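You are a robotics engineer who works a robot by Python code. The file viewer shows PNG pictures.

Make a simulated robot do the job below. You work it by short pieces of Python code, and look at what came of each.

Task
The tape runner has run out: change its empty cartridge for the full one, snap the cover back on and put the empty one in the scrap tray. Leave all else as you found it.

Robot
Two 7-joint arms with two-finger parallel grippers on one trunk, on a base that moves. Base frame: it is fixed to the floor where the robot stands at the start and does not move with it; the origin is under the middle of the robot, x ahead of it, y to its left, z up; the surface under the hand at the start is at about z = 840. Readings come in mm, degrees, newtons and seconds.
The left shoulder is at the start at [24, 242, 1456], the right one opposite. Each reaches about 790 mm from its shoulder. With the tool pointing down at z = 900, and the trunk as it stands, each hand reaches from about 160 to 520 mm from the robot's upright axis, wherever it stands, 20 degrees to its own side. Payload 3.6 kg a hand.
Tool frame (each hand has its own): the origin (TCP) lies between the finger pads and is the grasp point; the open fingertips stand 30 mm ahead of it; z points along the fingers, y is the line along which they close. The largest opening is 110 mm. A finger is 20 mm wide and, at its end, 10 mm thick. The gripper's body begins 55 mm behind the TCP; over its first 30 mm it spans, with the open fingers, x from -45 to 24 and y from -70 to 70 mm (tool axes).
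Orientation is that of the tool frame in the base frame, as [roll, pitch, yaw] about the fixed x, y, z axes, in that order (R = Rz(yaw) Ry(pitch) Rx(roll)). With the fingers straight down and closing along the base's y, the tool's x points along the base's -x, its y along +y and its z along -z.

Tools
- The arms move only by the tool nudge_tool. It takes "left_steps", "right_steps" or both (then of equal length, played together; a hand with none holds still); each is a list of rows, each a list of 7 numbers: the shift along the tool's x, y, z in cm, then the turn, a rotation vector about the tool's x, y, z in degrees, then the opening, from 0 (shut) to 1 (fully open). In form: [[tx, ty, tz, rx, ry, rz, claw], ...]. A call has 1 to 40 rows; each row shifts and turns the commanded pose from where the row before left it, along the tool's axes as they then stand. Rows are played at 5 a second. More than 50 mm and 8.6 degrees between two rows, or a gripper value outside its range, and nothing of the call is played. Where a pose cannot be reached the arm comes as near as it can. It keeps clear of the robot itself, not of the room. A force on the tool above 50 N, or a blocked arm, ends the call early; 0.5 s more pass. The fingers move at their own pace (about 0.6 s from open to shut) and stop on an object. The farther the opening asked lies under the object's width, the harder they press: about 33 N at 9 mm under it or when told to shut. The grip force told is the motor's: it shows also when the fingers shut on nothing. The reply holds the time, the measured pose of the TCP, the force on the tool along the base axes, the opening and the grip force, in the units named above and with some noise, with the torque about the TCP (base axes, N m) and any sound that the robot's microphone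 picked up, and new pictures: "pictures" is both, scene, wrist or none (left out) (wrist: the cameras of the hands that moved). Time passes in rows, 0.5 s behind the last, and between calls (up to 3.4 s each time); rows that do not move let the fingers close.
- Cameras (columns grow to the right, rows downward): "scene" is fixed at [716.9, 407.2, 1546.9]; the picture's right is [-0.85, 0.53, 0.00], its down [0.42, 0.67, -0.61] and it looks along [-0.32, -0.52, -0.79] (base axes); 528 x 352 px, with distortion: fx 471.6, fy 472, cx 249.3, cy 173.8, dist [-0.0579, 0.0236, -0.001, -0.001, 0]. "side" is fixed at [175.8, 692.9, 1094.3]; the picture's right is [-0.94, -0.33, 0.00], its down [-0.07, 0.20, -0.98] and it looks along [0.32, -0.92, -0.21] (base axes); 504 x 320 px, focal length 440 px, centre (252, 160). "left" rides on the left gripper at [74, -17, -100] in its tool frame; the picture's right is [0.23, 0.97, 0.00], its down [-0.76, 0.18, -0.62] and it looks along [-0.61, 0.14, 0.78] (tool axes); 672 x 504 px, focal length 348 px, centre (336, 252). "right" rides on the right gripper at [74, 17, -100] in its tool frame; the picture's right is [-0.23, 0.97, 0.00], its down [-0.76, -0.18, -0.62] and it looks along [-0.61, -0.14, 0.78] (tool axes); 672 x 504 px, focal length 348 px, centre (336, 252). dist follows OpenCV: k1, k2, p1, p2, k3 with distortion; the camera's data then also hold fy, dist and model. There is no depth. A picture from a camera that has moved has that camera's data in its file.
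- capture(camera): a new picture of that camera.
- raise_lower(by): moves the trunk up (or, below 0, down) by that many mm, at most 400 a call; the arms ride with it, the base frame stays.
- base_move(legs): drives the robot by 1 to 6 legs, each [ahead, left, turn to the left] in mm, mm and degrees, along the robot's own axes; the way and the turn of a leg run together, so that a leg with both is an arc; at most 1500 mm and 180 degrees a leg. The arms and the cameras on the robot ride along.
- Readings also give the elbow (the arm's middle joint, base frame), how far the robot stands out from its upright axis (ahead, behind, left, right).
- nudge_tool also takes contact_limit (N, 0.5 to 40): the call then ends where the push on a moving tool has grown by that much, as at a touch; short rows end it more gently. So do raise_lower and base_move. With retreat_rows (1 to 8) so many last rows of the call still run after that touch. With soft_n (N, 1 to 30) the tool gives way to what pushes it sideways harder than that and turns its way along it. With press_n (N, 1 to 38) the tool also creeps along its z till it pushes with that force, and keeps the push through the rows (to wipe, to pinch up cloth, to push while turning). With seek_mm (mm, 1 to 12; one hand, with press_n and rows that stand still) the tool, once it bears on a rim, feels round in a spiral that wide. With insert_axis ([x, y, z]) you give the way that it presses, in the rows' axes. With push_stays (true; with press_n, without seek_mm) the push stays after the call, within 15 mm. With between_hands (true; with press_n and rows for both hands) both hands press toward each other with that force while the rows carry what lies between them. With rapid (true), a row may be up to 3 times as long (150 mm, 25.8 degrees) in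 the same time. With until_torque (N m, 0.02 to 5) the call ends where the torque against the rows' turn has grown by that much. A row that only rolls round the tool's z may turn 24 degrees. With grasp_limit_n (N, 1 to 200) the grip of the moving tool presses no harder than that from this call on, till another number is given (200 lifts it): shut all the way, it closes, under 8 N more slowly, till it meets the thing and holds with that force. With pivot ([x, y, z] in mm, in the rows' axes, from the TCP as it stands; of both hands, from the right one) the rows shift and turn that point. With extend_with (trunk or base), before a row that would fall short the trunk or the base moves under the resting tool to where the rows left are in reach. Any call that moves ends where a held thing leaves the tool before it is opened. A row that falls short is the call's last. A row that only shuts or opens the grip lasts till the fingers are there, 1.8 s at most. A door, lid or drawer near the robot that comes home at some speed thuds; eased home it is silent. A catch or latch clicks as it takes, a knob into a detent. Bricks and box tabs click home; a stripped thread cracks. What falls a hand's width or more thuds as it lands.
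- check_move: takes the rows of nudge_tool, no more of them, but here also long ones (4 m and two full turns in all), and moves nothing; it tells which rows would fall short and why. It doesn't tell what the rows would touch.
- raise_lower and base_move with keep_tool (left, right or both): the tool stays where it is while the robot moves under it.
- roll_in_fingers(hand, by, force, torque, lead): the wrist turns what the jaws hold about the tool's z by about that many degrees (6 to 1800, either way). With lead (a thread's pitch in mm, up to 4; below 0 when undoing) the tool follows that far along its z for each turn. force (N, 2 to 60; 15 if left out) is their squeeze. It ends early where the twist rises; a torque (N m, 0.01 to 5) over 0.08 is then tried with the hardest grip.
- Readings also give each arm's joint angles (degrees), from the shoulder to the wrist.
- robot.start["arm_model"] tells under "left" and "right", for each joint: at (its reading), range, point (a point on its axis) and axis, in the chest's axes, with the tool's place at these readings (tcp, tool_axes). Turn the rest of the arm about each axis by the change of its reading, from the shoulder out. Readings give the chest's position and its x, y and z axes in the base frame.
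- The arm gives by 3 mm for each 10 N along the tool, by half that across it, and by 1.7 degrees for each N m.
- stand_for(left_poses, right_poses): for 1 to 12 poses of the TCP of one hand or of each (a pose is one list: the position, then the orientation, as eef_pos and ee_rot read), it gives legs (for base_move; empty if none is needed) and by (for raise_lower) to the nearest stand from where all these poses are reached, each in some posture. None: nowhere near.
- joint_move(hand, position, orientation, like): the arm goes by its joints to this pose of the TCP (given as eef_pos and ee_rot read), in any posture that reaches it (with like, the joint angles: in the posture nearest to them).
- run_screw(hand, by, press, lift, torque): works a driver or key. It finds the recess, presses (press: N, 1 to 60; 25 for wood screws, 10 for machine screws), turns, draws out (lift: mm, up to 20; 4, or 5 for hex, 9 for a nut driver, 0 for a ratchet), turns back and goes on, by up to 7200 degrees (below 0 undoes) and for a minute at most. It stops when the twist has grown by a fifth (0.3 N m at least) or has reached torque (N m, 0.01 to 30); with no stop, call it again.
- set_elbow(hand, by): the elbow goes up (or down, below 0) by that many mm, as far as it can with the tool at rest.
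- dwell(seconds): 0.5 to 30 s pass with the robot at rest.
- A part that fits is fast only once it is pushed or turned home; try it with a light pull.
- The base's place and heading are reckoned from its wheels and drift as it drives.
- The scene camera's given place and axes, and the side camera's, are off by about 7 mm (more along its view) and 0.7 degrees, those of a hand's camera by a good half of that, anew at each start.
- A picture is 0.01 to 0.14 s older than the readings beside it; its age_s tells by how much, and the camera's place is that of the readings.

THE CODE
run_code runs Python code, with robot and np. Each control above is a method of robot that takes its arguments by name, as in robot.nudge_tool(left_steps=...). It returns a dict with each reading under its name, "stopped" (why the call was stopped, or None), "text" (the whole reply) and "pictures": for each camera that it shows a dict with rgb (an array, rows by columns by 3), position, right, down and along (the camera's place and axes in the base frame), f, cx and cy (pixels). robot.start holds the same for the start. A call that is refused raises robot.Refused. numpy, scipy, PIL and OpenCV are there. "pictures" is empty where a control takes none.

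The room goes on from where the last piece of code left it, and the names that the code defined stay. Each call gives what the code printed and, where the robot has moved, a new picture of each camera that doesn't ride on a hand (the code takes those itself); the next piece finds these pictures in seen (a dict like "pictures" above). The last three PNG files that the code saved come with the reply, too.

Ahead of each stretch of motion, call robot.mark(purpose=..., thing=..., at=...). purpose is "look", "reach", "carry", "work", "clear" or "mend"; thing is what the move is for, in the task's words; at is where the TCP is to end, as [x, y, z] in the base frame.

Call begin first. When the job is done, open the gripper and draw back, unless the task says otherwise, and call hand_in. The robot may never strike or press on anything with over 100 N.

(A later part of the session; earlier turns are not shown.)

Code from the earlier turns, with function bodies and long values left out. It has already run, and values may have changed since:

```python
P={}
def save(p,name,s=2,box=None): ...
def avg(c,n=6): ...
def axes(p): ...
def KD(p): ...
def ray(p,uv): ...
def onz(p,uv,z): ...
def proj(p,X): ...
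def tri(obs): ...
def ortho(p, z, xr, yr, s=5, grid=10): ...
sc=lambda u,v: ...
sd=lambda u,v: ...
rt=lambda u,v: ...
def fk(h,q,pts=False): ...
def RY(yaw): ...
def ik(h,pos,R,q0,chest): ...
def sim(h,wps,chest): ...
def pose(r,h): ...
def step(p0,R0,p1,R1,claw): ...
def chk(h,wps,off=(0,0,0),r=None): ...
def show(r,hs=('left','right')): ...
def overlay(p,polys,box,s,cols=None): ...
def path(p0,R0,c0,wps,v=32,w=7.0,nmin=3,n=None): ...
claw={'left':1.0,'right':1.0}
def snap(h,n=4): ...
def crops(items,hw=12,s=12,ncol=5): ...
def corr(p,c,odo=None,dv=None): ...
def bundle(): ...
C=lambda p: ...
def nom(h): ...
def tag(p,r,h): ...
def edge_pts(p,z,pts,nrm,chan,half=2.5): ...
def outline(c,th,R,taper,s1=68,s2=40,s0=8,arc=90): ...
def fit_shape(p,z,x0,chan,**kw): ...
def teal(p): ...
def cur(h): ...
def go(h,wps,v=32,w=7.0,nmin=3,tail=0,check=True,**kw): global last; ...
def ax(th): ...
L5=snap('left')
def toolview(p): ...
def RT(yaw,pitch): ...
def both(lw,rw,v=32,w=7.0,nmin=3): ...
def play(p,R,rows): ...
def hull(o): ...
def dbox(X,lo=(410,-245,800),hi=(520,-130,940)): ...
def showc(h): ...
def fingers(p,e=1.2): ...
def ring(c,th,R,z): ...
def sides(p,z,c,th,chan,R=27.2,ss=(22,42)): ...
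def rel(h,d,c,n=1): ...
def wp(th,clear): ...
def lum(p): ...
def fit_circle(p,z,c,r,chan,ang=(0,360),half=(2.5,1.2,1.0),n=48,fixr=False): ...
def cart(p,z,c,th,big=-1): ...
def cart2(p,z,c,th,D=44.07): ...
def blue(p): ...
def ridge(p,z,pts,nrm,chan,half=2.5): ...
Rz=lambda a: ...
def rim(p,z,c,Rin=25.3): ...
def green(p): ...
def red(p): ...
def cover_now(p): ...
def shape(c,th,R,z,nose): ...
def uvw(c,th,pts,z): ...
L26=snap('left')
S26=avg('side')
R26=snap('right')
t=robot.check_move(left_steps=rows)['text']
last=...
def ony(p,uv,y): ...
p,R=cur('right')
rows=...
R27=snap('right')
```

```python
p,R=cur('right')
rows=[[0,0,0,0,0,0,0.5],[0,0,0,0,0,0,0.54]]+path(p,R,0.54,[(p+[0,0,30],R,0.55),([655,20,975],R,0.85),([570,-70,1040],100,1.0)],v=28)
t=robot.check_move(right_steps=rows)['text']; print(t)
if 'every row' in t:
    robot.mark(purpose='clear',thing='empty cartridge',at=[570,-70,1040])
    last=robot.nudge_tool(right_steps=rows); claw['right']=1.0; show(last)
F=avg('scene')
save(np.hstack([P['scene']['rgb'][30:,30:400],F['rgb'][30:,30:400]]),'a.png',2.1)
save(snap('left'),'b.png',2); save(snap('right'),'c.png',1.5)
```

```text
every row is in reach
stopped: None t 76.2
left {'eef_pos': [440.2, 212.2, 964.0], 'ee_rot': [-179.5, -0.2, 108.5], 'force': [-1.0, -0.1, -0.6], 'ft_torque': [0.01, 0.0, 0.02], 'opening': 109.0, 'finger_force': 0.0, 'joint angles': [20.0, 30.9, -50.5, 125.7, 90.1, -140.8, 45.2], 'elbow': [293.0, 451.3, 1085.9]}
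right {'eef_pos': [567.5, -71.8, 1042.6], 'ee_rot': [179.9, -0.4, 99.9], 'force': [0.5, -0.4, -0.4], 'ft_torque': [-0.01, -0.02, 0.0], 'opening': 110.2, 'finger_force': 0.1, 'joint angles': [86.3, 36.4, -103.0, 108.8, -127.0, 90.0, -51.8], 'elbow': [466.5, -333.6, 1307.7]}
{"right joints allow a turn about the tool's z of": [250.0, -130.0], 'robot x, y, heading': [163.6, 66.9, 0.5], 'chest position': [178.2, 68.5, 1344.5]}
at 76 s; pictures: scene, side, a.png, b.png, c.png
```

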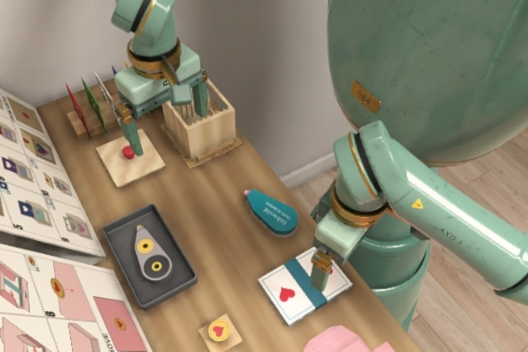

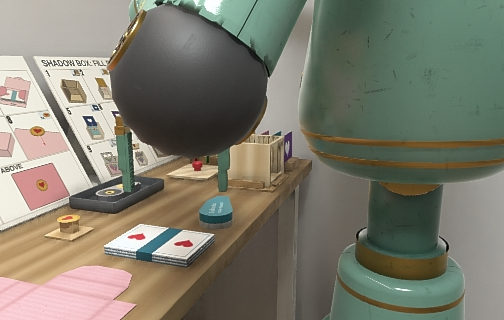

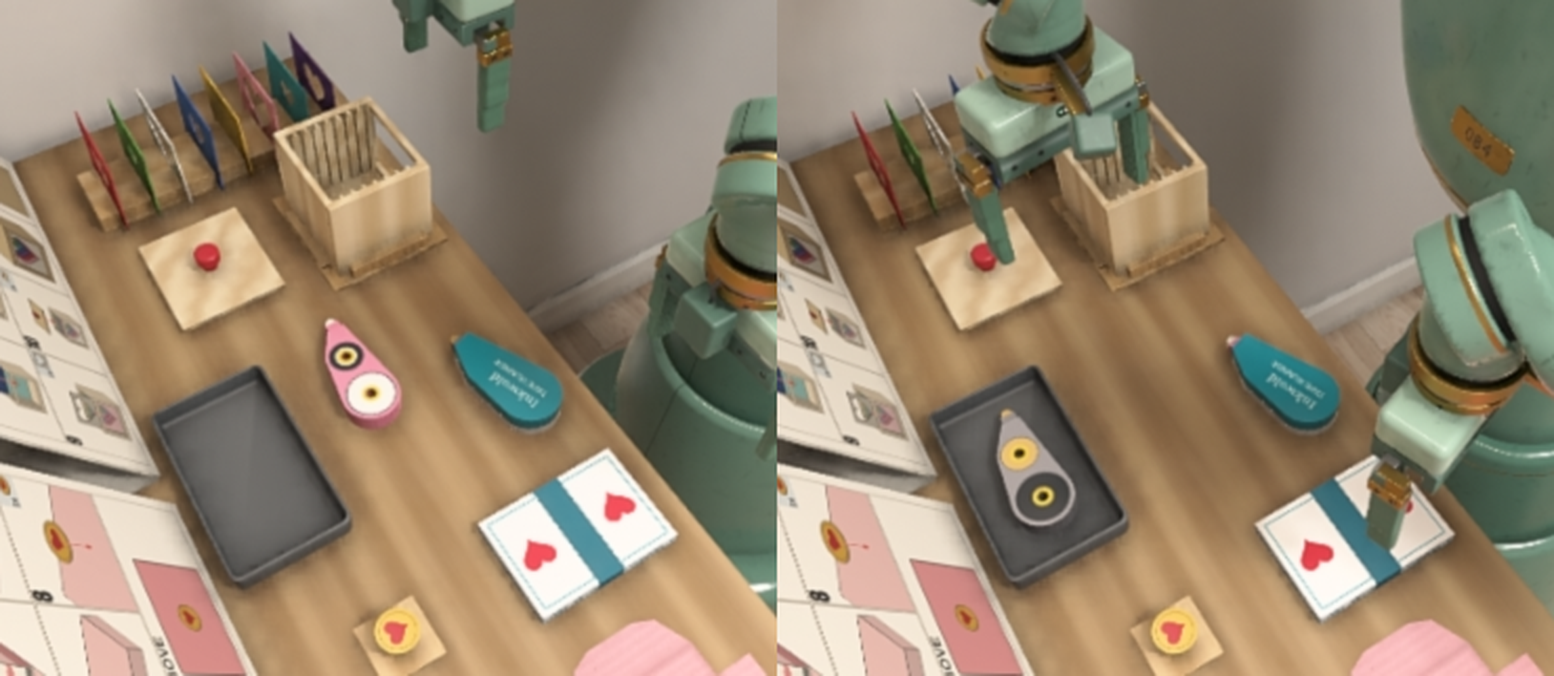

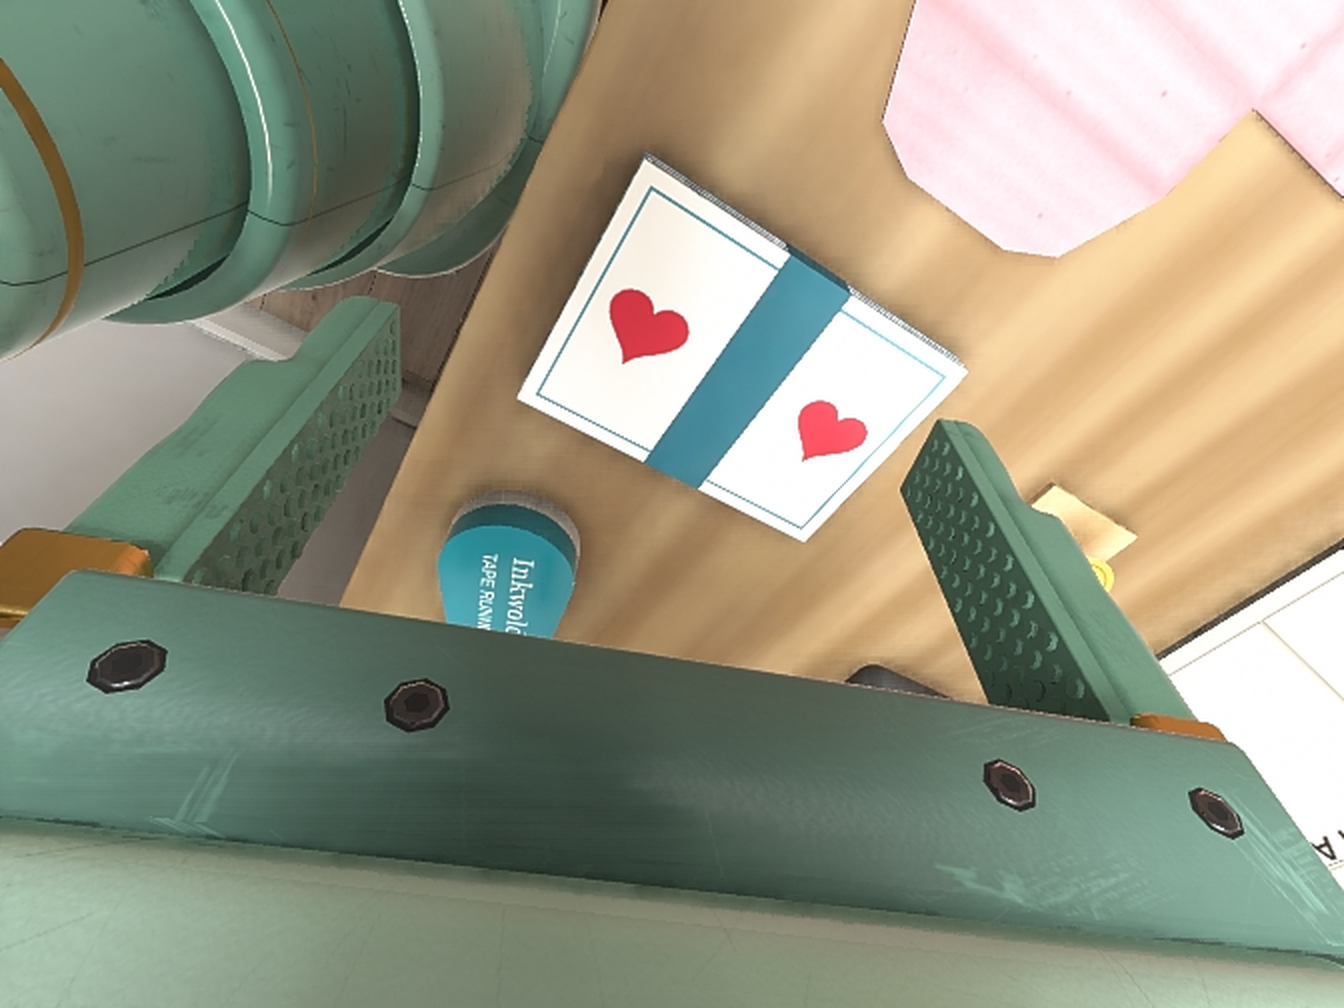

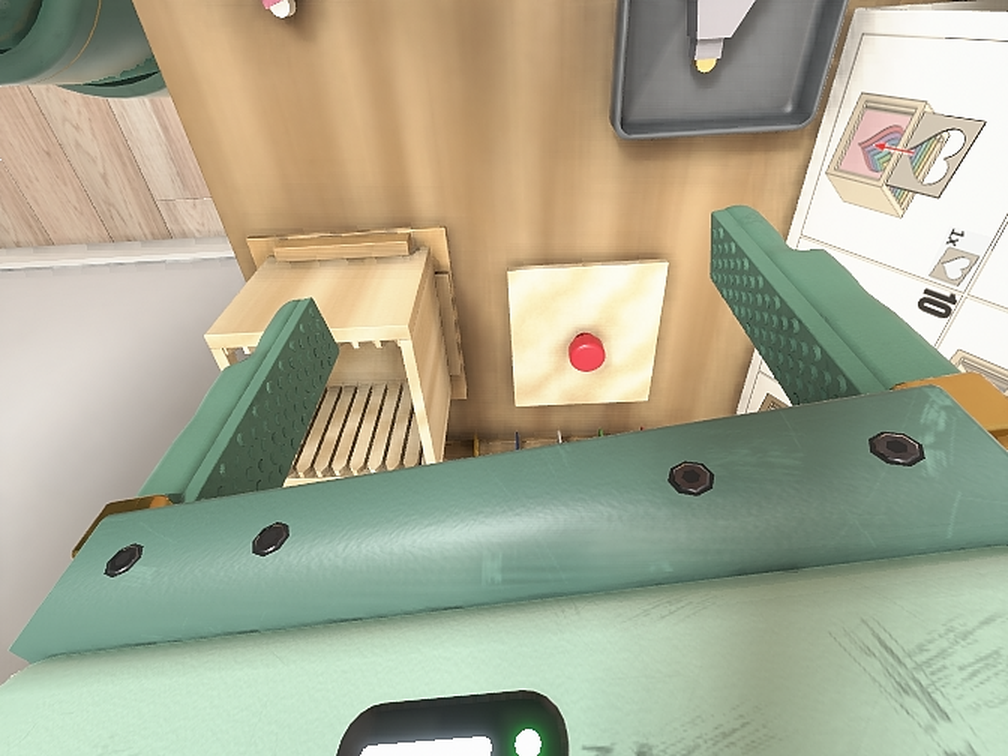

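Request:
hand_in()

```text
Handed in.
```

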